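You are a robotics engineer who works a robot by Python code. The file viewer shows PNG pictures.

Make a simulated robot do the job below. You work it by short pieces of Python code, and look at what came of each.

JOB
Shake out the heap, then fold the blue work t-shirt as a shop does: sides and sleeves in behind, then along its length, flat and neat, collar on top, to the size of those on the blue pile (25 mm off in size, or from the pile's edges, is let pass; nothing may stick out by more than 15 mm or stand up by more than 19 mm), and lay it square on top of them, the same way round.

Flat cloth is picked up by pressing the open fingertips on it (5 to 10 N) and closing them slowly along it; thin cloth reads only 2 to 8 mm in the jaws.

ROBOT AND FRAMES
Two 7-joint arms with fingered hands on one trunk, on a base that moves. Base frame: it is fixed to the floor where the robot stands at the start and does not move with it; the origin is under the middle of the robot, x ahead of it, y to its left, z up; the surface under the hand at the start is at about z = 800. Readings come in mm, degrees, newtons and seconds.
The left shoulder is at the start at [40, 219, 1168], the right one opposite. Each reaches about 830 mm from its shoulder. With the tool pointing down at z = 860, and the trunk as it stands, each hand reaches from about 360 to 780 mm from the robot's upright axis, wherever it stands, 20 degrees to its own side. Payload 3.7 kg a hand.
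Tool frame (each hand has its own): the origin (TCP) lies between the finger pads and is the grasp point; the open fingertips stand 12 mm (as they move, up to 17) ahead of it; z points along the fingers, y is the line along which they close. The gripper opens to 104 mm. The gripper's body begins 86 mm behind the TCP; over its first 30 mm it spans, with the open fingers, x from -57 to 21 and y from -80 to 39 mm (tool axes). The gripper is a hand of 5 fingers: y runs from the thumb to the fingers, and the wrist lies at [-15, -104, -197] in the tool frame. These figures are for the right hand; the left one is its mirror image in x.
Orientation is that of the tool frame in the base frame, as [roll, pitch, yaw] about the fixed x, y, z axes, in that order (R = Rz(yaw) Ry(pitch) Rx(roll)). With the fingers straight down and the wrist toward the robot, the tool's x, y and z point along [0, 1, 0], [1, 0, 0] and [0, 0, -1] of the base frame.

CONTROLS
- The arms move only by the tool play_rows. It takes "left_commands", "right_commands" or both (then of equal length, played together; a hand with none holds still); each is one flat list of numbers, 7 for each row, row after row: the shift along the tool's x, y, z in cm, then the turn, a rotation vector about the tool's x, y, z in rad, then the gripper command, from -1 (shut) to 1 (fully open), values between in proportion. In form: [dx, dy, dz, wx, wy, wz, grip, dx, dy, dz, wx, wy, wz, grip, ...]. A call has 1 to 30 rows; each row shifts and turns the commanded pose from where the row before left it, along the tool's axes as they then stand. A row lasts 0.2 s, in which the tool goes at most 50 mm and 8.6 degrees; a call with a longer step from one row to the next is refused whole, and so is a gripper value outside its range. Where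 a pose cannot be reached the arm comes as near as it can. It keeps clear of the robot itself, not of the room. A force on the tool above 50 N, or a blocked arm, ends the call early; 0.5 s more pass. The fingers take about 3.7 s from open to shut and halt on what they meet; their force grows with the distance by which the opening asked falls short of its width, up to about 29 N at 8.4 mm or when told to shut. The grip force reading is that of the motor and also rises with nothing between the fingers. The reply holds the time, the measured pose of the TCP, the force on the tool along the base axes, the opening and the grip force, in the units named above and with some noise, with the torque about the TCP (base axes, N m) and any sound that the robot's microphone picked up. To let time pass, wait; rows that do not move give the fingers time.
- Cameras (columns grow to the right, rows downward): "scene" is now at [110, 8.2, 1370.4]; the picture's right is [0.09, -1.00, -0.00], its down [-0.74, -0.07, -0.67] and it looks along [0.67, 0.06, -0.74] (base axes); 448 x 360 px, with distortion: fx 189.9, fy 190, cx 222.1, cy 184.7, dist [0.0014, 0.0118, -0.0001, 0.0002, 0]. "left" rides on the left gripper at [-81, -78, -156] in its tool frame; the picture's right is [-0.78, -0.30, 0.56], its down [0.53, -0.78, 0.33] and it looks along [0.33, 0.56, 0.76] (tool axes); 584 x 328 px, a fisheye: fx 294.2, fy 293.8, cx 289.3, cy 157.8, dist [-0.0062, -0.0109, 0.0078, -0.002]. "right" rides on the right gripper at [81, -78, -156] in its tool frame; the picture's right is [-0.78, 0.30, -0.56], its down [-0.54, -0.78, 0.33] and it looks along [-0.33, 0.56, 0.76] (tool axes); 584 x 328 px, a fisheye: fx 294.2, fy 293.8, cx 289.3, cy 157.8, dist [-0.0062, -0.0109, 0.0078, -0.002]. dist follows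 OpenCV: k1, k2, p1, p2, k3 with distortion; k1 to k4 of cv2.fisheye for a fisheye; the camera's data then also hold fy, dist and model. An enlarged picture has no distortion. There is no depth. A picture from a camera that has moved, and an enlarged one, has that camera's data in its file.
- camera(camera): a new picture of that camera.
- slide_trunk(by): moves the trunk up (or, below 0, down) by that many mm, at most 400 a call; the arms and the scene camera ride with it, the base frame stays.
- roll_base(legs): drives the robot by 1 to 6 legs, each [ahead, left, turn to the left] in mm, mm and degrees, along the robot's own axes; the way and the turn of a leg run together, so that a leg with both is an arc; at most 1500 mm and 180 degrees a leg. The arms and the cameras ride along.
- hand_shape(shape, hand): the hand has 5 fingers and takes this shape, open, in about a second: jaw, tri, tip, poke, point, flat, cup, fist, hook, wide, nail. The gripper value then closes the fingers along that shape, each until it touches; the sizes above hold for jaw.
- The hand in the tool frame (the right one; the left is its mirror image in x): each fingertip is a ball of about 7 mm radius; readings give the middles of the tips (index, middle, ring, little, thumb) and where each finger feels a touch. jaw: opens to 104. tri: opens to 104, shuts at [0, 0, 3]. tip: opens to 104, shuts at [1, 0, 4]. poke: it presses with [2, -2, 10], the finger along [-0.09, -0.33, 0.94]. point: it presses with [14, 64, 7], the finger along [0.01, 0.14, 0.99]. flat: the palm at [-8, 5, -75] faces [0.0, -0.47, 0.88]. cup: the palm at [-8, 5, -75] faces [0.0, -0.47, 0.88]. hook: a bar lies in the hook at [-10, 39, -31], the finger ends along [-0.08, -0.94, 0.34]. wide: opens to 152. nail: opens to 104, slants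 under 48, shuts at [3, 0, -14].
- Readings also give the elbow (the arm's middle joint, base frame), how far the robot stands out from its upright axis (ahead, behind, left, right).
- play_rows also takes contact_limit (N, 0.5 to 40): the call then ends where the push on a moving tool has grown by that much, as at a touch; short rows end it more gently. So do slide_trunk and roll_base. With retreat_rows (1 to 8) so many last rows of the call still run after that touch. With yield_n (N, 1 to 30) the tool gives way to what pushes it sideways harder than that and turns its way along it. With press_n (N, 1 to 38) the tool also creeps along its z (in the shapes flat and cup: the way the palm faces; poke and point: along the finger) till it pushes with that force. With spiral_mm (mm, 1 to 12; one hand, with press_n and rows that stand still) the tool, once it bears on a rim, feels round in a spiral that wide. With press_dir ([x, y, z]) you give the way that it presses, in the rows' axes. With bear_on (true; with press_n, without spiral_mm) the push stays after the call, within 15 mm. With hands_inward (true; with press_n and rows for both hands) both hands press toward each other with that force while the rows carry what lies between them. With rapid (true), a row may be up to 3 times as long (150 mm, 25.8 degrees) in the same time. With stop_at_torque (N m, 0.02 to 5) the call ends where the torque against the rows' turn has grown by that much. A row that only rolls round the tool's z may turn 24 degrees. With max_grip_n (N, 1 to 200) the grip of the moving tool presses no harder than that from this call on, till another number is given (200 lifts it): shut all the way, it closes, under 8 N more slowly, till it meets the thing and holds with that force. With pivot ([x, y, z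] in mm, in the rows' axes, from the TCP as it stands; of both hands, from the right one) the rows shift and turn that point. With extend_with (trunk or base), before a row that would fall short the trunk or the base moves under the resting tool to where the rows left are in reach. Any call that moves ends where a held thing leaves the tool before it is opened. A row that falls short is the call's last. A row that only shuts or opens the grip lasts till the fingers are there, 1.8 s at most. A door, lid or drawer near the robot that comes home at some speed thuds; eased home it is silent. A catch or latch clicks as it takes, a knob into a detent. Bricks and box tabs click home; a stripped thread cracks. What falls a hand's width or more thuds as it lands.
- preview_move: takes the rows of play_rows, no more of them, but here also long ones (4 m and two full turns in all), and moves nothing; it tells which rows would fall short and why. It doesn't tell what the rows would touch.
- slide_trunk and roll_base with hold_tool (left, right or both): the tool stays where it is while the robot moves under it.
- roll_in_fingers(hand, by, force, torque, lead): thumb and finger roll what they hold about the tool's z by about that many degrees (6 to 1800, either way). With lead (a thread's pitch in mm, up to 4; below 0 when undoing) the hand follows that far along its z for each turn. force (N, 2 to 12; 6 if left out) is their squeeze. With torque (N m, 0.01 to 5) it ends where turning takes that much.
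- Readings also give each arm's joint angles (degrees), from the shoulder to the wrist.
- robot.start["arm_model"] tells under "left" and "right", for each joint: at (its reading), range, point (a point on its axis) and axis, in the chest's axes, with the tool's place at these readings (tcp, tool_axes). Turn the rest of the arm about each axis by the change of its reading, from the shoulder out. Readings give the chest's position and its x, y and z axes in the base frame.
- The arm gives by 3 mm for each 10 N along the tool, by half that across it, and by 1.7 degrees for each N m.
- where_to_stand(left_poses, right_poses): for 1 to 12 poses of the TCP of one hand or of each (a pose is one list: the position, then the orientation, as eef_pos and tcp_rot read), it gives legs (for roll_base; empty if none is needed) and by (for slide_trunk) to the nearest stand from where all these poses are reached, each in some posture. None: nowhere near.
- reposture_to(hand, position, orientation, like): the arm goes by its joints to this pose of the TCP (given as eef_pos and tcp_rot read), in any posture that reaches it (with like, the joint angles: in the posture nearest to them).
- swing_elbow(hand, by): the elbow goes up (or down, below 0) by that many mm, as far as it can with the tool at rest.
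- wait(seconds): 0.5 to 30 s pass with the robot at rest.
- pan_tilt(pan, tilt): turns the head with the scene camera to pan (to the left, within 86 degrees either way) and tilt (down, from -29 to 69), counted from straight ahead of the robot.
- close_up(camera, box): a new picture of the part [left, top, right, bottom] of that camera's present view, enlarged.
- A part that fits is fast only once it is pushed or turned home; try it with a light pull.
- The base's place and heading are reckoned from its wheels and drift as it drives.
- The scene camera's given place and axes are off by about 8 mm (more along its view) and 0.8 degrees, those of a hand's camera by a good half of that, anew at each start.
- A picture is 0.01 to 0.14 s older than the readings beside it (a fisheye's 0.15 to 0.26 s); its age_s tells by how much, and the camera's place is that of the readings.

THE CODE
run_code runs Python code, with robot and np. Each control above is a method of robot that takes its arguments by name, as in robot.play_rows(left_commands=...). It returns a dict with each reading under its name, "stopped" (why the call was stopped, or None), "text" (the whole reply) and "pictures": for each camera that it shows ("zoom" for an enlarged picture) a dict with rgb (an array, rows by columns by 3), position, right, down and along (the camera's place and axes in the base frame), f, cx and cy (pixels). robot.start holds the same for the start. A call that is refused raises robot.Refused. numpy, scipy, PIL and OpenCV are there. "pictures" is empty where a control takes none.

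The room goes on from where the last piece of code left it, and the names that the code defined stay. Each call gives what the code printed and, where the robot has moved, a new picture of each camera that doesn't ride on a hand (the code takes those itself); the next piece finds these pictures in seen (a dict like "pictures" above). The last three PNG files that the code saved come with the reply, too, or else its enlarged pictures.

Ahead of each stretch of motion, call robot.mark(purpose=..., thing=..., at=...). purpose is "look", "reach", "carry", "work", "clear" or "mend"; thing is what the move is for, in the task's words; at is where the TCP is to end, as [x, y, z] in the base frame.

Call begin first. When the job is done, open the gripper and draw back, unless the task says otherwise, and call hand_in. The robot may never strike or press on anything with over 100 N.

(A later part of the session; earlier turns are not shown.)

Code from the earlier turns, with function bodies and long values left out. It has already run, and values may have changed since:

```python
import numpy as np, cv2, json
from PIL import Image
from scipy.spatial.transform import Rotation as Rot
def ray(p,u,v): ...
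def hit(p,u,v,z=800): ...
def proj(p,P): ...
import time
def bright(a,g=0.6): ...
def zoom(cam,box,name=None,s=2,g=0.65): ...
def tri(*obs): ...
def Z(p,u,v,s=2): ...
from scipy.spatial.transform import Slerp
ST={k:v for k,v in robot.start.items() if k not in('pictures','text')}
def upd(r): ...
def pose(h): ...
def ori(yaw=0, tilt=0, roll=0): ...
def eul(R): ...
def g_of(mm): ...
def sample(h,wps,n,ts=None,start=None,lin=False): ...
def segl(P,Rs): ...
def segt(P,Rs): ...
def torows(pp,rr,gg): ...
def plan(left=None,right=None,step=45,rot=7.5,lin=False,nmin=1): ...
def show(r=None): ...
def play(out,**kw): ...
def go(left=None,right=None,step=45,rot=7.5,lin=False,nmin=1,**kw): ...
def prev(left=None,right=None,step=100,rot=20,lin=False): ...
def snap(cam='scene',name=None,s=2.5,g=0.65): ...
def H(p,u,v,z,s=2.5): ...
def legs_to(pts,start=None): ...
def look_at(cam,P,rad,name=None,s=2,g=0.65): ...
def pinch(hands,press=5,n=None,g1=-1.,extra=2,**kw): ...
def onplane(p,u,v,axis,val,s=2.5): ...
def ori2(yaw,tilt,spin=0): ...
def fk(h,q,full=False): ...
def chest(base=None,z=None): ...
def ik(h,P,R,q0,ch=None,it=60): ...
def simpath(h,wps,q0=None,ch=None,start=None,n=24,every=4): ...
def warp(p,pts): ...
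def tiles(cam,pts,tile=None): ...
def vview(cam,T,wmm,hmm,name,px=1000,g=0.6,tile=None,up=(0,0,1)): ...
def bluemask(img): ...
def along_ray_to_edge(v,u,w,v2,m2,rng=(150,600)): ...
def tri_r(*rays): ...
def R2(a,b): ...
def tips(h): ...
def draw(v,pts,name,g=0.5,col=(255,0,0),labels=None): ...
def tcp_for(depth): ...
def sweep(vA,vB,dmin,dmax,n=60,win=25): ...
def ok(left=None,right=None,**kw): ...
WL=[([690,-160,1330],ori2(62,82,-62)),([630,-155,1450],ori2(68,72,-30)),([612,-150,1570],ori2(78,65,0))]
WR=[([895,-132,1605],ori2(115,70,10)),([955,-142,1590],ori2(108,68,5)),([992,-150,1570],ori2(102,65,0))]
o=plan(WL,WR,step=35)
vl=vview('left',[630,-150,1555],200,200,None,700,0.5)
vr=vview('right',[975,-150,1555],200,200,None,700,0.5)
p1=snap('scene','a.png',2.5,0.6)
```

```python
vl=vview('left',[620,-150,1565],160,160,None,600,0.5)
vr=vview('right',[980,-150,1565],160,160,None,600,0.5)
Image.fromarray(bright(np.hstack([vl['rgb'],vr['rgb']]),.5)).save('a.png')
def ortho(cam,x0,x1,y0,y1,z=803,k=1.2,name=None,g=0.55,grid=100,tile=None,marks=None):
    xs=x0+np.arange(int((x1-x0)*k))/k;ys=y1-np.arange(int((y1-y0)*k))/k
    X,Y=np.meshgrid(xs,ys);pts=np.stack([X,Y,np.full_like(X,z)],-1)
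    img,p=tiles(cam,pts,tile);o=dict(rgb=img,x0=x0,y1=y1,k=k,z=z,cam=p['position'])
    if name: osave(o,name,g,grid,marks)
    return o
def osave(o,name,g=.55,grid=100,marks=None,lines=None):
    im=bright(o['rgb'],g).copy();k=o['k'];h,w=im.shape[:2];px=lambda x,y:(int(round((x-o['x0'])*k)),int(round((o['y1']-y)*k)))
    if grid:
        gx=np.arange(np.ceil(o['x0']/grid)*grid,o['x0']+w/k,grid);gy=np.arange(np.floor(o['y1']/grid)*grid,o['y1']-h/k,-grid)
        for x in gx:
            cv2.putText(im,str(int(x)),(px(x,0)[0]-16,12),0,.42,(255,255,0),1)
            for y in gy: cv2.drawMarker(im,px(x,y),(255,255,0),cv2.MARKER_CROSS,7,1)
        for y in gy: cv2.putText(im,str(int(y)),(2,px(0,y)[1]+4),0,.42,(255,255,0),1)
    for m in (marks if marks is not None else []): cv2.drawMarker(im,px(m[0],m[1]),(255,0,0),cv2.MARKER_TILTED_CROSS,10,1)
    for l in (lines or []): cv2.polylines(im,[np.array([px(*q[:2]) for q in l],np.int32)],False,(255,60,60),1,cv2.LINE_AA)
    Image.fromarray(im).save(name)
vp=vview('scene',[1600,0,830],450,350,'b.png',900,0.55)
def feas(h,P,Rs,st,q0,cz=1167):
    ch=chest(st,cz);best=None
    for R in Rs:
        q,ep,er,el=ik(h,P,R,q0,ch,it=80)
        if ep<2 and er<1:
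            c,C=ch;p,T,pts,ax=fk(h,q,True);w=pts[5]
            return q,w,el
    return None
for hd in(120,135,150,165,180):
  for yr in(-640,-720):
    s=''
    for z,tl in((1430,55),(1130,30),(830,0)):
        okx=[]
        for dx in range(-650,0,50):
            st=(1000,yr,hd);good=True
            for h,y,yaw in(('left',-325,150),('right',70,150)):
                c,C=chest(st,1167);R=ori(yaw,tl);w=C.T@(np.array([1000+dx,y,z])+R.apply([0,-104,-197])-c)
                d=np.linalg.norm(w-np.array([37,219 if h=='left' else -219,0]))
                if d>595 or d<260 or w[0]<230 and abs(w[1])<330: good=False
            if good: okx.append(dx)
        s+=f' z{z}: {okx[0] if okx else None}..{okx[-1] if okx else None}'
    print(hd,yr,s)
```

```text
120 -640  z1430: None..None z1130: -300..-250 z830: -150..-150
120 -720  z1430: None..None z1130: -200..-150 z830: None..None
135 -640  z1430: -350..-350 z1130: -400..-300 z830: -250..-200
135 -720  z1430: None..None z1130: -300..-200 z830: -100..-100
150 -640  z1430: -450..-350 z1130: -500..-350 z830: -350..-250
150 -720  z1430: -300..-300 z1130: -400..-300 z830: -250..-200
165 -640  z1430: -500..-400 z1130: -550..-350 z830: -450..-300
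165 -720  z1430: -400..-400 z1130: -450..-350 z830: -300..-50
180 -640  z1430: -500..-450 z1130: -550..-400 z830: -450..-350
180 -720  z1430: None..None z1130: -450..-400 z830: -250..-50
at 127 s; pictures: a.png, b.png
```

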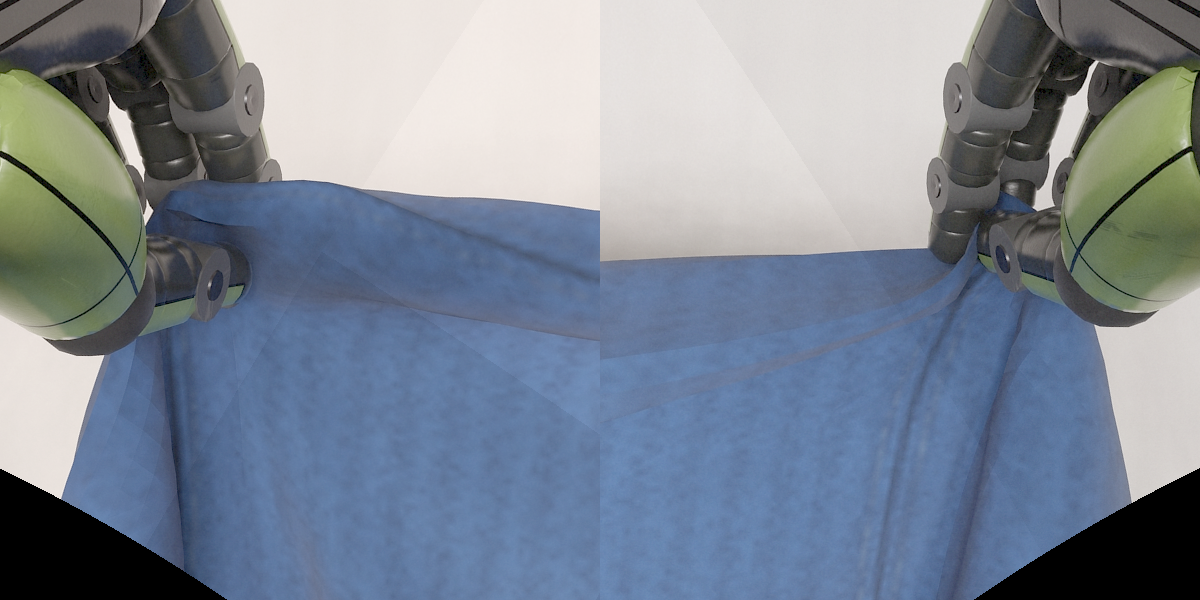

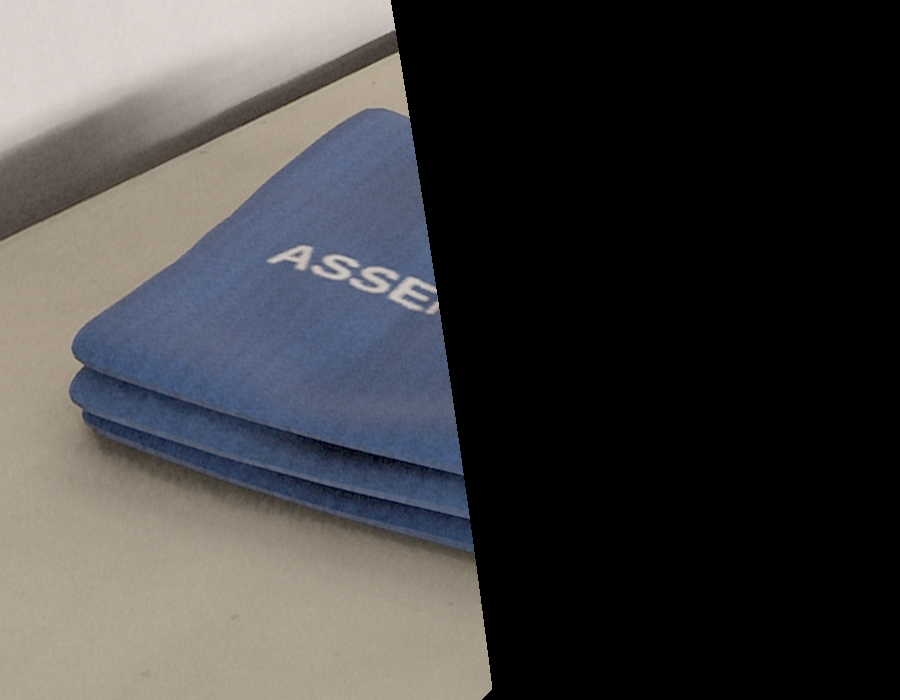

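```python
def remap(P,R,st):
    x,y,h=ST['robot x, y, heading'];Q=Rot.from_euler('z',h-st[2],degrees=True)
    d=Q.apply([P[0]-st[0],P[1]-st[1],0]);return np.array([x+d[0],y+d[1],P[2]]),Q*R
st=(1760,-625,160);yc=-125
def pair(dx,z,tl,yl=160,yr=165):
    return (remap([st[0]+dx,yc-198,z],ori(yl,tl),st),remap([st[0]+dx,yc+198,z],ori(yr,tl),st))
seq=[pair(-440,1490,62),pair(-520,1260,50),pair(-500,1100,40),pair(-450,940,20),pair(-420,835,0,150,150)]
WL=[s[0] for s in seq];WR=[s[1] for s in seq]
simpath('left',WL,n=30,every=3);simpath('right',WR,n=30,every=3)
ok(WL,WR)
```

```text
l 3 [ 743. -204. 1565.] q [127.  12. -62.  70.  37. -70.  49.] err 0 0 elb [ 493. -483. 1365.]
l 6 [ 845. -236. 1535.] q [130.  -2. -67.  67.  30. -79.  60.] err 0 0 elb [ 571. -489. 1377.]
l 9 [ 888. -247. 1493.] q [130.  -9. -71.  67.  26. -86.  67.] err 0 0 elb [ 611. -490. 1369.]
l 12 [ 879. -222. 1420.] q [122.  -6. -74.  76.  25. -89.  72.] err 0 0 elb [ 592. -463. 1338.]
l 15 [ 863. -180. 1309.] q [111.  -1. -80.  83.  21. -89.  79.] err 0 0 elb [ 567. -431. 1283.]
l 18 [ 861. -175. 1206.] q [102.   0. -85.  89.  18. -90.  85.] err 0 0 elb [ 559. -416. 1235.]
l 21 [ 867. -190. 1104.] q [ 94.  -0. -90.  92.  16. -92.  91.] err 0 0 elb [ 562. -409. 1187.]
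l 24 [ 877. -217. 1004.] q [ 85.  -2. -92.  91.  20. -92.  93.] err 0 0 elb [ 572. -411. 1140.]
l 27 [ 888. -245.  913.] q [ 78.  -3. -93.  87.  25. -87.  91.] err 0 0 elb [ 578. -418. 1098.]
l 30 [ 896. -266.  835.] q [ 72.  -3. -93.  78.  36. -75.  80.] err 0 0 elb [ 579. -426. 1068.]
r 3 [1136. -138. 1562.] q [ 141.   47.  -98.   54.  -86.   35. -172.] err 6 4 elb [1198. -568. 1346.]
r 4 [1174. -133. 1552.] q [ 140.   50.  -98.   54.  -88.   33. -172.] err 11 7 elb [1211. -572. 1334.]
r 5 [1207. -128. 1540.] q [ 139.   52.  -98.   54.  -89.   31. -172.] err 11 8 elb [1218. -574. 1324.]
r 6 [1232. -121. 1526.] q [ 134.   54.  -92.   54.  -94.   31. -172.] err 14 10 elb [1227. -571. 1307.]
r 7 [1249. -115. 1511.] q [ 132.   55.  -92.   54.  -95.   29. -172.] err 14 10 elb [1230. -569. 1300.]
r 8 [1258. -108. 1496.] q [ 132.   56.  -95.   55.  -94.   27. -172.] err 14 10 elb [1234. -572. 1295.]
r 9 [1258. -100. 1478.] q [ 130.   57.  -95.   55.  -94.   26. -172.] err 13 10 elb [1235. -569. 1289.]
r 10 [1255.  -89. 1454.] q [ 128.   57.  -95.   56.  -94.   25. -172.] err 12 9 elb [1235. -564. 1283.]
r 11 [1250.  -76. 1424.] q [ 125.   57.  -95.   56.  -94.   24. -172.] err 11 9 elb [1236. -559. 1274.]
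r 12 [1244.  -62. 1390.] q [ 121.   57.  -95.   57.  -94.   23. -172.] err 10 8 elb [1236. -552. 1265.]
r 13 [1239.  -49. 1354.] q [ 118.   57.  -95.   58.  -95.   21. -172.] err 9 7 elb [1235. -546. 1254.]
r 14 [1234.  -39. 1317.] q [ 115.   57.  -95.   58.  -94.   19. -172.] err 8 6 elb [1236. -542. 1244.]
r 15 [1231.  -32. 1282.] q [ 112.   57.  -96.   59.  -94.   17. -172.] err 7 6 elb [1237. -540. 1234.]
r 16 [1230.  -31. 1249.] q [ 110.   58.  -98.   60.  -93.   15. -172.] err 7 6 elb [1240. -542. 1227.]
r 17 [1231.  -33. 1216.] q [ 107.   59.  -98.   62.  -94.   15. -172.] err 6 5 elb [1244. -544. 1217.]
r 18 [1232.  -37. 1182.] q [ 106.   60. -101.   63.  -93.   13. -172.] err 6 5 elb [1248. -548. 1210.]
r 19 [1234.  -41. 1149.] q [ 103.   62. -101.   64.  -93.   12. -172.] err 5 4 elb [1251. -551. 1201.]
r 20 [1236.  -47. 1116.] q [ 101.   62. -102.   65.  -93.   11. -172.] err 4 4 elb [1253. -554. 1194.]
r 21 [1238.  -53. 1083.] q [  99.   63. -103.   66.  -93.   11. -172.] err 4 4 elb [1255. -555. 1187.]
r 22 [1242.  -61. 1050.] q [  97.   63. -104.   66.  -93.   12. -172.] err 5 5 elb [1256. -556. 1181.]
r 23 [1246.  -72. 1016.] q [  95.   64. -104.   67.  -93.   14. -172.] err 5 5 elb [1257. -558. 1174.]
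r 24 [1250.  -82.  984.] q [  93.   64. -105.   67.  -93.   15. -172.] err 5 5 elb [1257. -558. 1169.]
r 25 [1253.  -92.  954.] q [  90.   64. -105.   66.  -93.   16. -172.] err 6 6 elb [1257. -557. 1162.]
r 26 [1256. -100.  927.] q [  88.   63. -105.   64.  -92.   19. -172.] err 6 5 elb [1254. -553. 1157.]
r 27 [1259. -107.  902.] q [  84.   61. -100.   61.  -93.   24. -172.] err 5 4 elb [1248. -545. 1144.]
r 28 [1262. -113.  878.] q [  80.   58.  -96.   57.  -93.   28. -172.] err 3 3 elb [1240. -536. 1132.]
r 30 [1266. -124.  835.] q [  77.   52.  -96.   46.  -90.   36. -172.] err 2 1 elb [1216. -509. 1117.]
16 rows: right hand would fall short: row 2, 3, 4, 5, 6, 7, 8, 9, 10, 11, 12, 13, 14, 15, 16 (row 2: joint 7 at its end (1 is at the shoulder); short by 69.0 mm and 1.0 degrees; another posture of the arm reaches the last pose; with extend_with the robot looks for a place from which the rows are in reach)
left fingertips at the last pose, as now bent (base frame): [[907.0, -257.0, 834.0], [889.0, -258.0, 836.0], [873.0, -260.0, 839.0], [859.0, -256.0, 850.0], [900.0, -268.0, 839.0]]
right fingertips at the last pose, as now bent (base frame): [[1261.0, -114.0, 834.0], [1279.0, -112.0, 833.0], [1294.0, -124.0, 837.0], [1309.0, -125.0, 849.0], [1271.0, -119.0, 841.0]]
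at 127 s; pictures: scene
```

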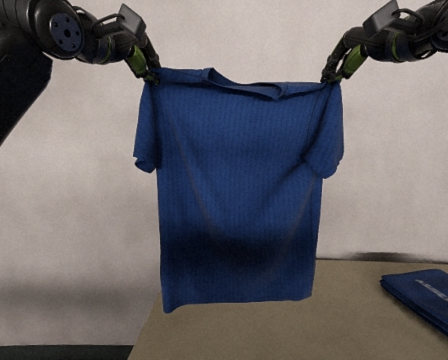

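```python
def pair(dx,z,tl,yl=160,yr=165,rl=0,rr=0,tr=None):
    return (remap([st[0]+dx,yc-198,z],ori(yl,tl,rl),st),remap([st[0]+dx,yc+198,z],ori(yr,tl if tr is None else tr,rr),st))
for st,yr_,rr_ in(((1760,-620,160),175,15),((1760,-620,160),170,28),((1760,-620,150),170,20),((1760,-620,150),165,28)):
    k=(160-st[2])*4
    seq=[pair(-430+k,1490,65,160,yr_,-10,rr_),pair(-490+k,1260,50,160,yr_,-10,rr_),pair(-480+k,1100,40,160,yr_,-10,rr_),pair(-430+k,940,25,160,yr_,-5,rr_*.8),pair(-380+k,835,5,155,yr_-5,0,rr_*.5)]
    WL=[s[0] for s in seq];WR=[s[1] for s in seq]
    print(st,yr_,rr_);simpath('right',WR,n=30,every=6);ok(WL,WR)
```

```text
.]
r 21 [1240.  -70. 1098.] q [  58.   61.  -36.   65.  -92.   32. -172.] err 18 12 elb [1254. -569. 1095.]
r 22 [1242.  -75. 1066.] q [  55.   62.  -36.   66.  -94.   32. -172.] err 18 13 elb [1256. -575. 1089.]
r 23 [1245.  -84. 1035.] q [  55.   64.  -43.   67.  -92.   29. -172.] err 16 14 elb [1261. -583. 1093.]
r 24 [1249.  -94. 1004.] q [  52.   65.  -43.   69.  -93.   29. -172.] err 17 15 elb [1263. -591. 1088.]
r 25 [1253. -105.  973.] q [  54.   67.  -51.   70.  -91.   26. -172.] err 15 15 elb [1267. -595. 1096.]
r 26 [1257. -115.  944.] q [  51.   67.  -51.   70.  -93.   26. -172.] err 16 16 elb [1269. -602. 1091.]
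r 27 [1261. -126.  915.] q [  63.   69.  -72.   70.  -88.   23. -172.] err 17 16 elb [1272. -597. 1113.]
r 28 [1266. -138.  888.] q [  66.   69.  -78.   69.  -88.   24. -172.] err 17 16 elb [1271. -593. 1116.]
r 29 [1270. -150.  861.] q [  68.   68.  -84.   68.  -89.   25. -172.] err 17 15 elb [1269. -588. 1117.]
r 30 [1275. -163.  835.] q [  70.   67.  -89.   66.  -89.   26. -172.] err 18 14 elb [1265. -581. 1118.]
16 rows: right hand would fall short: row 2, 3, 4, 5, 6, 7, 8, 9, 10, 11, 12, 13, 14, 15, 16 (row 2: joint 7 at its end (1 is at the shoulder); short by 9.0 mm and 1.0 degrees; another posture of the arm reaches the last pose; with extend_with the robot looks for a place from which the rows are in reach)
left fingertips at the last pose, as now bent (base frame): [[916.0, -295.0, 834.0], [898.0, -298.0, 836.0], [883.0, -301.0, 839.0], [868.0, -299.0, 851.0], [910.0, -307.0, 838.0]]
right fingertips at the last pose, as now bent (base frame): [[1268.0, -154.0, 835.0], [1284.0, -147.0, 831.0], [1302.0, -156.0, 831.0], [1319.0, -153.0, 839.0], [1280.0, -157.0, 839.0]]
(1760, -620, 150) 170 20
r 3 [1099. -112. 1548.] q [ 126.   42.  -72.   50.  -93.   39. -172.] err 5 3 elb [1181. -521. 1317.]
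r 4 [1125. -101. 1534.] q [ 122.   44.  -67.   49.  -94.   39. -172.] err 8 5 elb [1188. -516. 1300.]
r 5 [1144.  -90. 1518.] q [ 119.   46.  -65.   48.  -92.   37. -172.] err 10 6 elb [1195. -515. 1287.]
r 6 [1156.  -81. 1502.] q [ 119.   47.  -72.   49.  -84.   32. -172.] err 10 6 elb [1201. -520. 1284.]
r 7 [1158.  -72. 1484.] q [ 115.   48.  -68.   49.  -85.   32. -172.] err 10 7 elb [1203. -515. 1270.]
r 8 [1156.  -64. 1462.] q [ 113.   48.  -68.   50.  -85.   32. -172.] err 11 7 elb [1205. -513. 1263.]
r 9 [1152.  -55. 1437.] q [ 111.   49.  -68.   51.  -85.   32. -172.] err 11 7 elb [1207. -510. 1253.]
r 10 [1146.  -47. 1408.] q [ 108.   49.  -68.   53.  -85.   31. -172.] err 10 7 elb [1209. -509. 1242.]
r 11 [1141.  -39. 1377.] q [ 105.   50.  -68.   55.  -85.   30. -172.] err 10 7 elb [1211. -507. 1230.]
r 12 [1135.  -32. 1345.] q [ 102.   51.  -68.   56.  -85.   29. -172.] err 10 7 elb [1214. -507. 1218.]
r 13 [1131.  -27. 1313.] q [  99.   51.  -68.   58.  -85.   28. -172.] err 10 8 elb [1217. -507. 1206.]
r 14 [1128.  -24. 1282.] q [  96.   52.  -68.   60.  -85.   27. -172.] err 10 8 elb [1220. -509. 1194.]
r 15 [1127.  -24. 1252.] q [  93.   53.  -68.   61.  -86.   26. -172.] err 11 9 elb [1223. -512. 1184.]
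r 16 [1127.  -24. 1223.] q [  90.   54.  -68.   63.  -86.   26. -172.] err 11 9 elb [1227. -515. 1174.]
r 17 [1128.  -25. 1193.] q [  87.   55.  -68.   64.  -86.   25. -172.] err 13 10 elb [1230. -519. 1164.]
r 18 [1129.  -27. 1164.] q [  84.   56.  -68.   65.  -87.   24. -172.] err 14 11 elb [1234. -524. 1154.]
r 19 [1130.  -29. 1134.] q [  81.   57.  -68.   66.  -87.   23. -172.] err 16 11 elb [1236. -528. 1145.]
r 20 [1132.  -32. 1105.] q [  79.   57.  -68.   67.  -88.   22. -172.] err 16 12 elb [1238. -531. 1137.]
r 21 [1134.  -35. 1076.] q [  79.   58.  -73.   67.  -87.   21. -172.] err 16 13 elb [1240. -534. 1137.]
r 22 [1138.  -41. 1047.] q [  77.   58.  -73.   68.  -89.   21. -172.] err 13 13 elb [1240. -536. 1130.]
r 23 [1142.  -49. 1019.] q [  74.   59.  -73.   69.  -91.   22. -172.] err 13 13 elb [1242. -539. 1124.]
r 24 [1148.  -58.  991.] q [  72.   60.  -73.   70.  -92.   21. -172.] err 15 15 elb [1245. -546. 1117.]
r 25 [1153.  -67.  963.] q [  71.   60.  -76.   70.  -93.   21. -172.] err 15 15 elb [1247. -549. 1115.]
r 26 [1159.  -76.  936.] q [  80.   61.  -93.   70.  -87.   16. -172.] err 15 16 elb [1249. -548. 1135.]
r 27 [1164.  -86.  910.] q [  78.   60.  -93.   69.  -89.   19. -172.] err 15 15 elb [1246. -543. 1130.]
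r 28 [1170.  -96.  884.] q [  82.   59. -101.   68.  -87.   19. -172.] err 16 15 elb [1244. -540. 1138.]
r 29 [1177. -107.  859.] q [  80.   58. -101.   67.  -89.   22. -172.] err 15 15 elb [1240. -535. 1132.]
r 30 [1184. -118.  835.] q [  82.   57. -106.   65.  -88.   23. -172.] err 17 15 elb [1237. -531. 1135.]
15 rows: right hand would fall short: row 2, 3, 4, 5, 6, 7, 8, 9, 10, 11, 12, 13, 14, 15 (row 2: joint 7 at its end (1 is at the shoulder); short by 29.0 mm and 3.0 degrees; another posture of the arm reaches the last pose; with extend_with the robot looks for a place from which the rows are in reach)
left fingertips at the last pose, as now bent (base frame): [[852.0, -311.0, 834.0], [835.0, -317.0, 836.0], [820.0, -323.0, 838.0], [805.0, -324.0, 850.0], [848.0, -324.0, 838.0]]
right fingertips at the last pose, as now bent (base frame): [[1175.0, -110.0, 835.0], [1191.0, -100.0, 832.0], [1209.0, -106.0, 833.0], [1225.0, -100.0, 842.0], [1188.0, -110.0, 840.0]]
(1760, -620, 150) 165 28
r 6 [1156.  -81. 1502.] q [ 116.   43.  -61.   42.  -90.   37. -172.] err 1 0 elb [1185. -503. 1283.]
r 12 [1135.  -32. 1344.] q [  96.   46.  -53.   52.  -90.   35. -172.] err 2 1 elb [1198. -488. 1204.]
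r 14 [1128.  -24. 1281.] q [  87.   47.  -47.   55.  -94.   35. -172.] err 4 2 elb [1201. -488. 1167.]
r 15 [1127.  -24. 1251.] q [  83.   48.  -47.   57.  -93.   34. -172.] err 6 3 elb [1205. -493. 1154.]
r 16 [1127.  -24. 1222.] q [  80.   49.  -47.   59.  -93.   34. -172.] err 7 4 elb [1210. -498. 1142.]
r 17 [1128.  -26. 1192.] q [  77.   50.  -47.   60.  -92.   33. -172.] err 8 5 elb [1214. -504. 1131.]
r 18 [1129.  -27. 1162.] q [  74.   51.  -47.   62.  -92.   32. -172.] err 9 5 elb [1217. -510. 1120.]
r 19 [1131.  -29. 1133.] q [  71.   52.  -47.   63.  -92.   31. -172.] err 11 7 elb [1220. -515. 1110.]
r 20 [1132.  -32. 1103.] q [  68.   52.  -47.   64.  -92.   30. -172.] err 13 8 elb [1223. -521. 1101.]
r 21 [1134.  -36. 1074.] q [  65.   53.  -47.   64.  -93.   30. -172.] err 15 9 elb [1225. -526. 1093.]
r 22 [1138.  -42. 1046.] q [  63.   52.  -47.   66.  -96.   31. -172.] err 10 9 elb [1223. -527. 1086.]
r 23 [1143.  -50. 1017.] q [  67.   57.  -61.   66.  -88.   25. -172.] err 15 11 elb [1238. -540. 1102.]
r 24 [1148.  -59.  989.] q [  69.   59.  -68.   67.  -86.   23. -172.] err 13 12 elb [1242. -544. 1108.]
r 25 [1154.  -68.  961.] q [  66.   59.  -68.   68.  -88.   23. -172.] err 17 13 elb [1245. -551. 1102.]
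r 26 [1159.  -77.  934.] q [  60.   58.  -61.   68.  -94.   27. -172.] err 13 13 elb [1241. -552. 1085.]
r 27 [1165.  -86.  908.] q [  71.   60.  -81.   67.  -87.   23. -172.] err 14 13 elb [1245. -548. 1111.]
r 28 [1171.  -96.  883.] q [  70.   58.  -81.   66.  -89.   26. -172.] err 14 12 elb [1241. -544. 1106.]
r 29 [1177. -107.  859.] q [  68.   58.  -81.   64.  -92.   29. -172.] err 15 13 elb [1240. -544. 1102.]
r 30 [1184. -118.  835.] q [  67.   57.  -81.   63.  -94.   31. -172.] err 15 12 elb [1235. -539. 1095.]
15 rows: right hand would fall short: row 6, 7, 8, 9, 10, 11, 12, 13, 14, 15 (row 6: joint 7 at its end (1 is at the shoulder); short by 15.0 mm and 1.0 degrees; another posture of the arm reaches the last pose; with extend_with the robot looks for a place from which the rows are in reach)
left fingertips at the last pose, as now bent (base frame): [[852.0, -311.0, 834.0], [835.0, -317.0, 836.0], [820.0, -323.0, 838.0], [805.0, -324.0, 850.0], [848.0, -324.0, 838.0]]
right fingertips at the last pose, as now bent (base frame): [[1176.0, -109.0, 836.0], [1192.0, -101.0, 831.0], [1210.0, -108.0, 831.0], [1227.0, -104.0, 839.0], [1189.0, -110.0, 840.0]]
at 127 s; pictures: scene
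```

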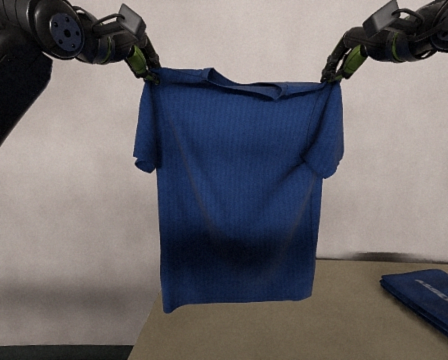

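```python
import re
def pv(left=None,right=None,step=100,rot=20,lin=False):
    out=plan(left,right,step,rot,lin)
    t=robot.preview_move(**{h+'_commands':[float(x) for x in v[0].ravel()] for h,v in out.items()})['text']
    t='\n'.join(l for l in t.split('\n') if 'fingertips' not in l)
    return ('every row is in reach' in t),re.sub(r'; (another|with extend).*','',t)
def ok(left=None,right=None,**kw):
    a,t=pv(left,right,**kw);print(t);return a
def qs(h,wps,q0=None,ch=None,start=None,n=6):
    q=np.array(ST[h+'_joint angles'] if q0 is None else q0);p0,r0=start or pose(h);o=[]
    for w in wps:
        pp,rr,_=sample(h,[w],n,start=(p0,r0))
        for i in range(1,n+1): q,ep,er,el=ik(h,pp[i],rr[i],q,ch)
        p0,r0=pp[-1],rr[n];o.append(f'{q.round().astype(int).tolist()} e{ep:.0f} elb{el.round().astype(int).tolist()}')
    return o
for st,yr_,rr_ in(((1760,-620,160),140,15),((1760,-620,160),150,25),((1760,-620,150),140,15),((1760,-620,150),150,25)):
    k=(160-st[2])*4
    seq=[pair(-430+k,1490,65,160,yr_,-10,rr_,55),pair(-490+k,1260,50,160,yr_,-10,rr_,35),pair(-480+k,1100,40,160,yr_,-10,rr_,25),pair(-430+k,940,25,160,yr_-5,-5,rr_*.8,15),pair(-380+k,835,5,155,yr_-10,0,rr_*.5)]
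    WL=[s[0] for s in seq];WR=[s[1] for s in seq]
    print(st,yr_,rr_);print('\n'.join(qs('right',WR)));ok(WL,WR)
```

```text
(1760, -620, 160) 140 15
[116, 46, -55, 53, -140, 55, -149] e0 elb[1196, -513, 1281]
[95, 52, -57, 62, -131, 55, -143] e0 elb[1220, -509, 1196]
[79, 58, -59, 68, -126, 48, -140] e0 elb[1241, -535, 1142]
[64, 63, -63, 72, -129, 42, -131] e0 elb[1256, -568, 1104]
[57, 62, -67, 68, -127, 41, -129] e0 elb[1254, -575, 1083]
every row is in reach
(1760, -620, 160) 150 25
[116, 46, -49, 47, -126, 52, -155] e0 elb[1199, -515, 1278]
[92, 52, -49, 54, -113, 51, -158] e0 elb[1222, -510, 1188]
[74, 57, -49, 58, -102, 45, -164] e0 elb[1239, -534, 1130]
[58, 62, -53, 64, -101, 36, -161] e0 elb[1255, -573, 1091]
[51, 62, -58, 62, -107, 36, -157] e0 elb[1254, -582, 1073]
every row is in reach
(1760, -620, 150) 140 15
[115, 38, -54, 50, -136, 52, -149] e0 elb[1161, -485, 1288]
[95, 42, -57, 60, -129, 54, -145] e0 elb[1180, -472, 1200]
[80, 48, -59, 66, -125, 48, -143] e0 elb[1203, -491, 1138]
[66, 52, -62, 70, -129, 43, -136] e0 elb[1221, -523, 1090]
[59, 52, -66, 66, -128, 44, -136] e0 elb[1220, -533, 1067]
every row is in reach
(1760, -620, 150) 150 25
[114, 38, -48, 44, -121, 50, -157] e0 elb[1163, -485, 1286]
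[93, 42, -49, 51, -111, 50, -161] e0 elb[1180, -471, 1191]
[77, 46, -48, 55, -103, 46, -167] e0 elb[1198, -488, 1126]
[61, 51, -52, 61, -104, 40, -166] e0 elb[1218, -525, 1076]
[55, 52, -57, 59, -110, 40, -163] e0 elb[1219, -537, 1055]
every row is in reach
at 127 s; pictures: scene
```

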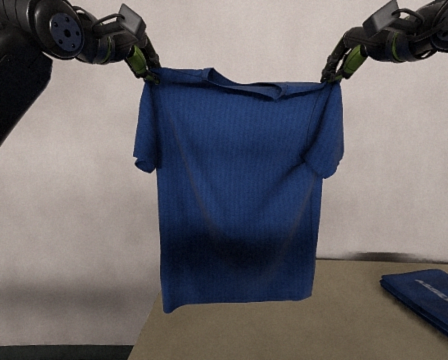

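```python
st=(1720,-645,155);yc=-132
def pair(dx,z,tl,yl=165,yr=145,rl=-10,rr=20,tr=None,half=196):
    return (remap([st[0]+dx,yc-half,z],ori(yl,tl,rl),st),remap([st[0]+dx,yc+half,z],ori(yr,tl if tr is None else tr,rr),st))
seq=[pair(-385,1505,65,tr=58),pair(-460,1260,50,tr=38),pair(-450,1100,40,tr=28),pair(-400,940,25,yr=140,tr=18),pair(-345,835,5,160,135,0,8)]
WL=[s[0] for s in seq];WR=[s[1] for s in seq]
print('\n'.join(qs('left',WL)));print('\n'.join(qs('right',WR)))
if ok(WL,WR):
    # rigid turn of the pair on the way
    pl,Rl=pose('left');pr,Rr=pose('right');c0=(pl+pr)/2;c1=(WL[0][0]+WR[0][0])/2
    a0=np.arctan2(*(pr-pl)[1::-1]);a1=np.arctan2(*(WR[0][0]-WL[0][0])[1::-1]);A=[];B=[]
    for t in(.33,.66,1):
        a=a0+(a1-a0)*t;c=c0+(c1-c0)*t;d=196*np.array([np.cos(a),np.sin(a),0])
        A.append((c-d,Slerp([0,1],Rot.concatenate([Rl,WL[0][1]]))(t)));B.append((c+d,Slerp([0,1],Rot.concatenate([Rr,WR[0][1]]))(t)))
    if ok(A,B):
        robot.mark(purpose='carry',thing='blue work t-shirt: to the free part of the table',at=[1335,-328,1505])
        go(A,B,step=35);show()
p1=snap('scene','a.png',2,0.6)
```

```text
[132, -15, -70, 65, 19, -100, 76] e0 elb[640, -506, 1376]
[106, -3, -80, 91, 17, -106, 92] e0 elb[577, -423, 1257]
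[91, -2, -88, 97, 14, -107, 103] e0 elb[570, -409, 1172]
[76, -3, -95, 96, 14, -102, 110] e0 elb[579, -421, 1086]
[68, -8, -95, 85, 27, -94, 100] e0 elb[603, -437, 1048]
[116, 44, -50, 50, -131, 51, -154] e0 elb[1192, -509, 1281]
[92, 50, -53, 59, -122, 48, -150] e0 elb[1213, -500, 1186]
[76, 55, -54, 64, -114, 41, -152] e0 elb[1232, -525, 1131]
[60, 60, -57, 66, -111, 32, -150] e0 elb[1248, -561, 1089]
[56, 59, -63, 63, -118, 39, -148] e0 elb[1243, -562, 1074]
every row is in reach
every row is in reach
L p=[ 883.5 -285.6 1508.2] rot=[ 114.9   10.2 -168.8] F=[-0.6  0.9 -0.6] open=0.7 gf=29.0 elbow=[ 631.9 -533.9 1404.1]
   q=[140.3 -12.9 -80.4  64.7  32.4 -97.3  83.2]
R p=[1234.8 -115.7 1507.8] rot=[121.4 -19.9 171. ] F=[-0.3 -0.1 -0.8] open=1.8 gf=29.0 elbow=[1196.1 -514.9 1281. ]
   q=[ 116.1   45.6  -51.3   52.  -130.6   50.9 -152.3]
t=130.6 base=[763.5, -765.6, 90.9] chest=[767.9, -762.3, 1167.1] out=[660.0, 340.0, 280.0, 550.0] head=[0.0, 11.9] stopped=None
at 131 s; pictures: scene, a.png
```

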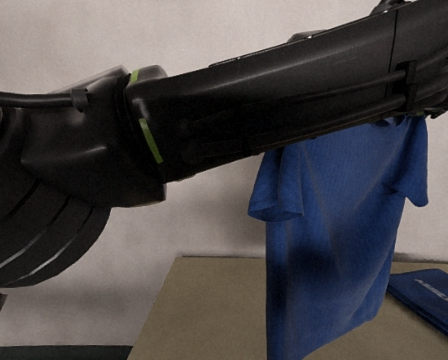

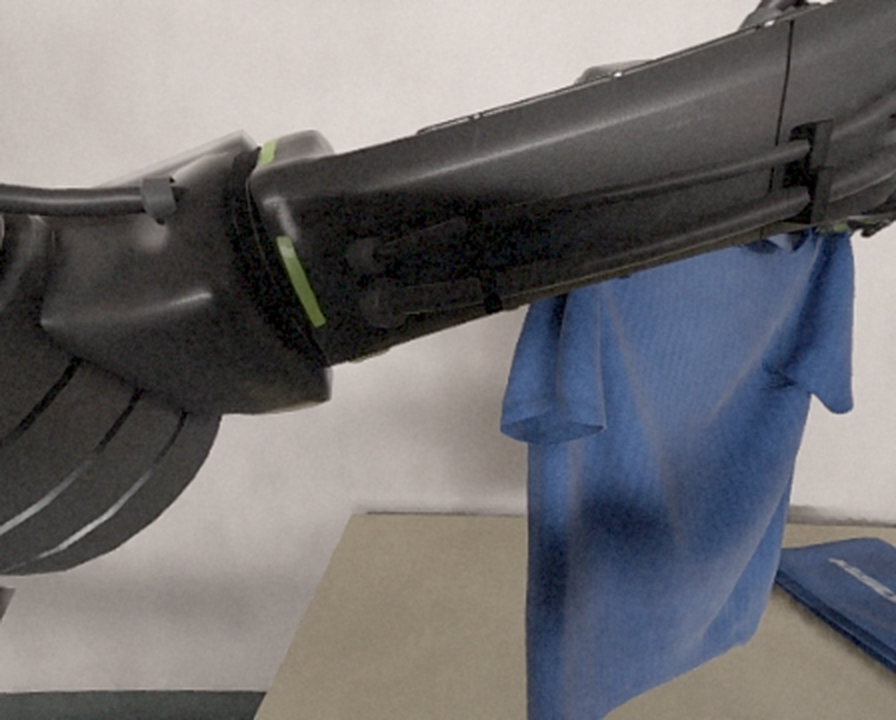

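```python
L=legs_to([(1720,-660,155)]);print(L)
r=upd(robot.roll_base(legs=L));show()
upd(robot.pan_tilt(pan=-50,tilt=50))
p1=snap('scene','a.png',2.5,0.6)
```

```text
[[-454.99291771327523, -906.6261689734081, 64.1]]
L p=[1367.  -360.4 1508.5] rot=[ 114.9   10.2 -105.3] F=[-1.   0.2 -1. ] open=0.6 gf=29.1 elbow=[1476.9 -696.  1404. ]
   q=[140.3 -12.9 -80.4  64.7  32.4 -97.3  83.2]
R p=[1370.8   30.4 1508. ] rot=[ 121.4  -20.  -125.5] F=[ 0.  -0.4 -0.6] open=0.8 gf=29.1 elbow=[1710. -183. 1282.]
   q=[ 116.2   45.6  -51.4   51.8 -130.7   50.9 -152.2]
t=140.6 base=[1741.6, -681.0, 154.7] chest=[1741.5, -676.4, 1167.2] out=[660.0, 340.0, 280.0, 550.0] head=[0.0, 11.9] stopped=None
at 143 s; pictures: scene, a.png
```

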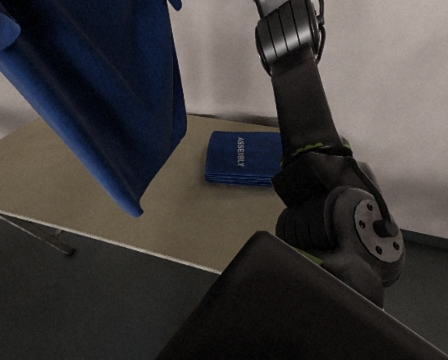

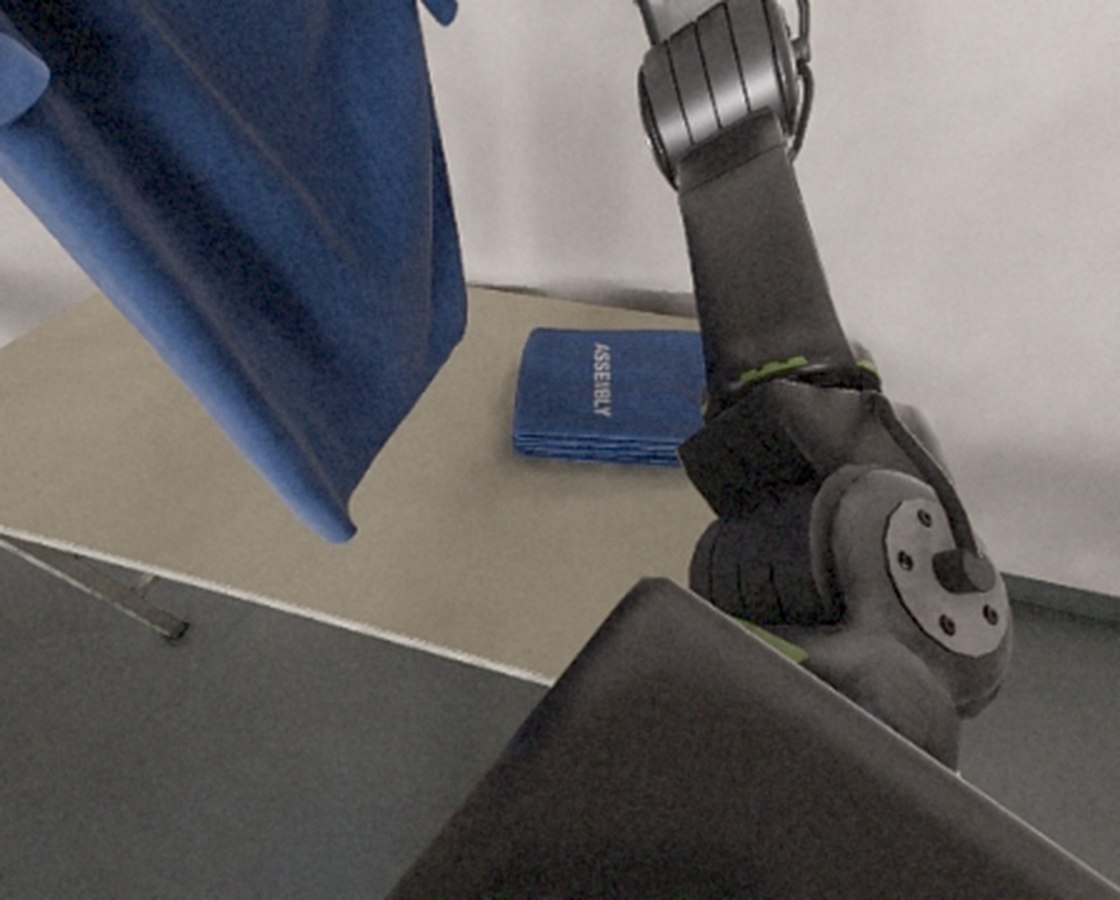

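```python
for n,(u,v) in dict(e1=(5,526),e2=(300,610),e3=(550,680),f1=(470,287),f2=(690,318),l1=(5,345),l2=(100,295),pileNL=(517,453),pileN2=(680,466)).items(): print(n,H(p1,u,v,800))
print(onplane(p1,340,543,0,1375),onplane(p1,462,340,0,1370),onplane(p1,465,300,0,1370))
vp=vview('scene',[1620,0,830],450,350,'b.png',1000,0.5)
o=ortho('scene',1380,1900,-250,300,z=850,k=1.7,name='c.png',grid=50)
```

```text
e1 [ 883.2 -426.8  800. ]
e2 [1339.1 -436.9  800. ]
e3 [1657.8 -439.3  800. ]
f1 [1273.   315.7  800. ]
f2 [1758.1  315.3  800. ]
l1 [ 501.4 -109.1  800. ]
l2 [518.8  79.9 800. ]
pileNL [1521.3 -126.8  800. ]
pileN2 [1772.3  -89.9  800. ]
[1375.  -366.3  859.1] [1370.    48.   863.2] [1370.    84.9  918.9]
at 143 s; pictures: b.png, c.png
```

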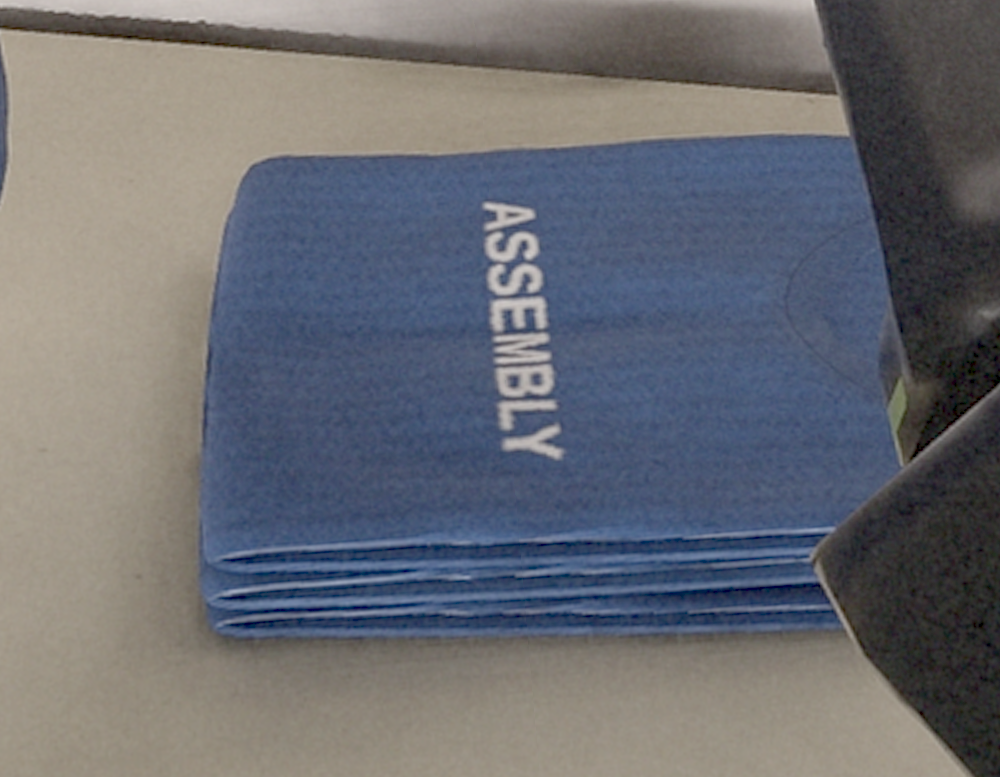

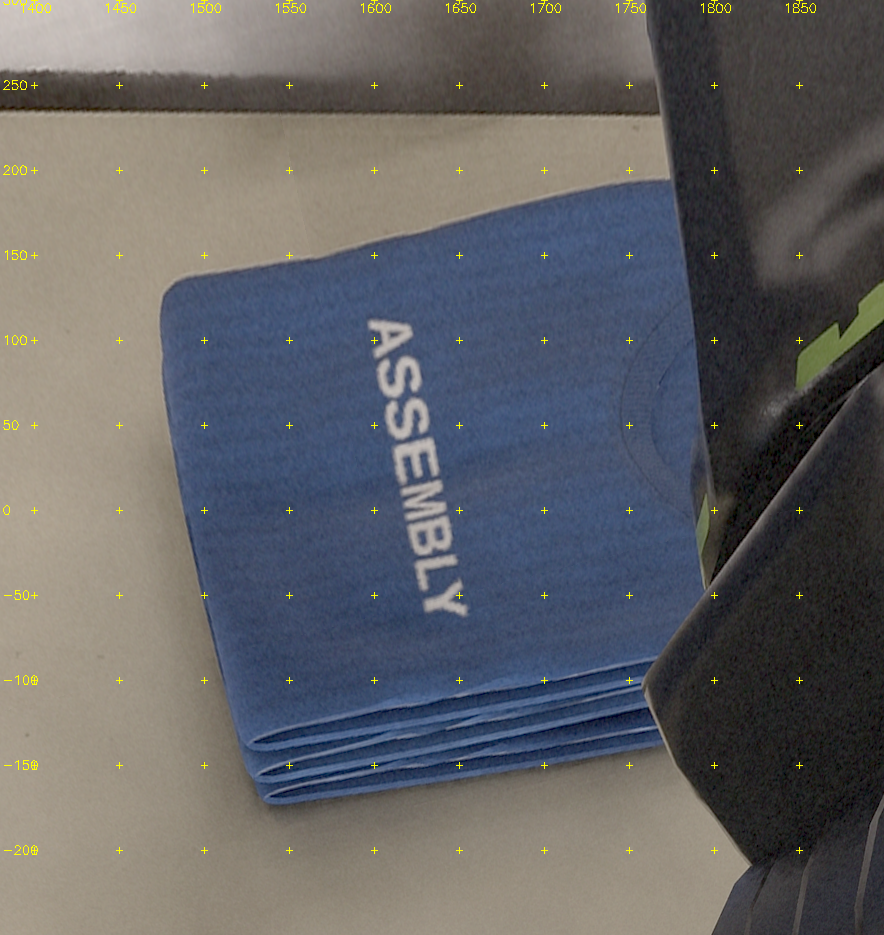

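```python
robot.mark(purpose='work',thing='blue work t-shirt: lay it face down on the table',at=[640,-330,830])
r=upd(robot.roll_base(legs=legs_to([(1725,-650,155)])));show()
def hp(X,z,tl,yl=165,yr=145,rl=-10,rr=20,tr=None,half=196,yc=-133):
    return [([X,yc-half,z],ori(yl,tl,rl))],[([X,yc+half,z],ori(yr,tl if tr is None else tr,rr))]
def cat(*ps): return sum([p[0] for p in ps],[]),sum([p[1] for p in ps],[])
xr=ST['robot x, y, heading'][0]
A,B=cat(hp(xr-385,1450,62,tr=53),hp(xr-475,1335,58,tr=47))
if ok(A,B):
    go(A,B,step=35);show()
upd(robot.pan_tilt(pan=-35,tilt=48))
p1=snap('scene','a.png',2.5,0.6)
```

```text
L p=[1346.6 -327.  1506. ] rot=[ 115.1   10.  -104.9] F=[-1.  -0.1 -1.3] open=0.6 gf=29.0 elbow=[1461.  -665.8 1404.1]
   q=[140.2 -13.1 -80.5  64.5  32.3 -97.3  83.2]
R p=[1348.8   63.1 1504.5] rot=[ 121.7  -20.1 -125.3] F=[-0.3 -0.5 -1. ] open=0.8 gf=28.9 elbow=[1691.  -153.  1281.8]
   q=[ 116.1   45.5  -51.4   51.7 -130.6   50.9 -152.3]
t=144.6 base=[1727.1, -650.1, 154.6] chest=[1723.6, -643.0, 1166.9] out=[670.0, 340.0, 280.0, 550.0] head=[-50.0, 50.1] stopped=None
every row is in reach
L p=[1251.  -333.2 1336. ] rot=[ 121.9   10.2 -105. ] F=[-0.4  0.5 -0.9] open=0.6 gf=28.9 elbow=[1378.1 -693.  1354.1]
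   q=[126.3  -2.  -95.5  85.5  32.  -96.2 102.9]
R p=[1254.2   59.  1338. ] rot=[ 132.9  -19.7 -125.1] F=[-0.1 -0.4 -0.3] open=0.8 gf=29.3 elbow=[1665.9 -143.8 1217. ]
   q=[  99.2   45.1  -54.5   54.8 -129.1   44.4 -146.4]
t=147.7 base=[1727.1, -650.2, 154.6] chest=[1724.1, -646.2, 1167.4] out=[750.0, 340.0, 270.0, 520.0] head=[-50.0, 50.1] stopped=None
at 149 s; pictures: scene, a.png
```

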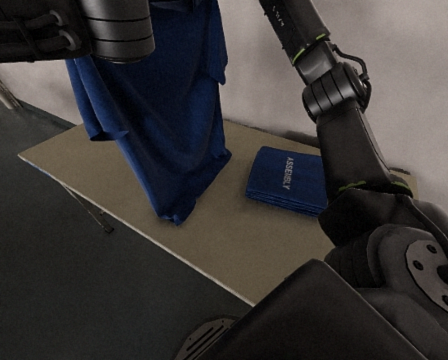

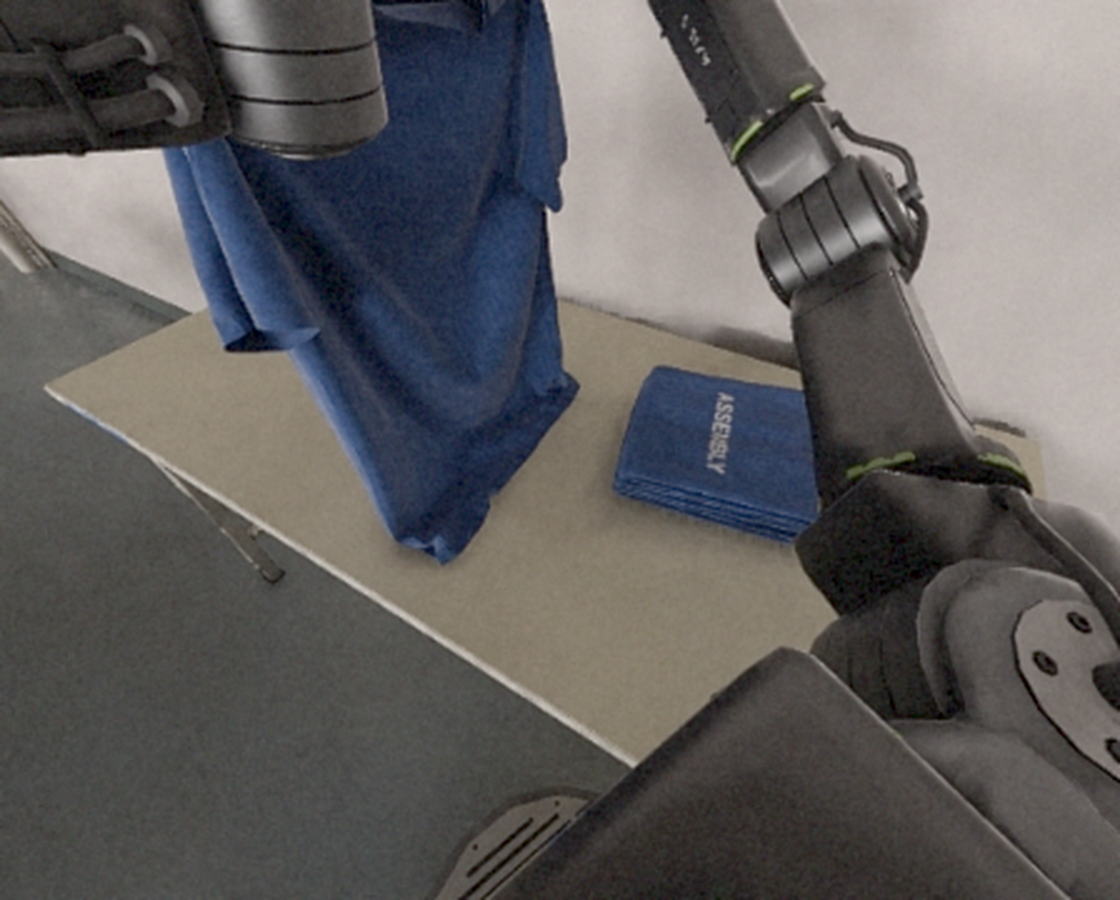

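```python
def ride(dx,y=None,hd=None):
    x0,y0,h0=ST['robot x, y, heading']
    return upd(robot.roll_base(legs=legs_to([(x0+dx,y0 if y is None else y,h0 if hd is None else hd)])))
ride(-170,-648);xr=ST['robot x, y, heading'][0]
A,B=hp(xr-475,1190,47,tr=35,yc=-133)
if ok(A,B):
    go(A,B,step=35)
    ride(-200,-646);show()
p1=snap('scene','a.png',2.5,0.6)
```

```text
every row is in reach
L p=[ 880.4 -325.7 1190.4] rot=[ 133.1    9.9 -105.2] F=[-0.9  0.2 -1. ] open=0.6 gf=28.9 elbow=[ 970.1 -676.9 1289.1]
   q=[112.9  -1.2 -98.3  93.9  30.2 -99.5 111. ]
R p=[ 880.4   65.2 1189.9] rot=[ 145.2  -20.2 -125.1] F=[-0.4 -0.4 -0.4] open=0.8 gf=29.1 elbow=[1317.1 -128.  1165. ]
   q=[  86.2   50.1  -55.6   59.4 -119.9   42.7 -149.2]
t=156.8 base=[1354.0, -644.3, 154.4] chest=[1350.5, -642.5, 1167.9] out=[760.0, 340.0, 270.0, 530.0] head=[-35.0, 48.1] stopped=None
at 157 s; pictures: scene, a.png
```

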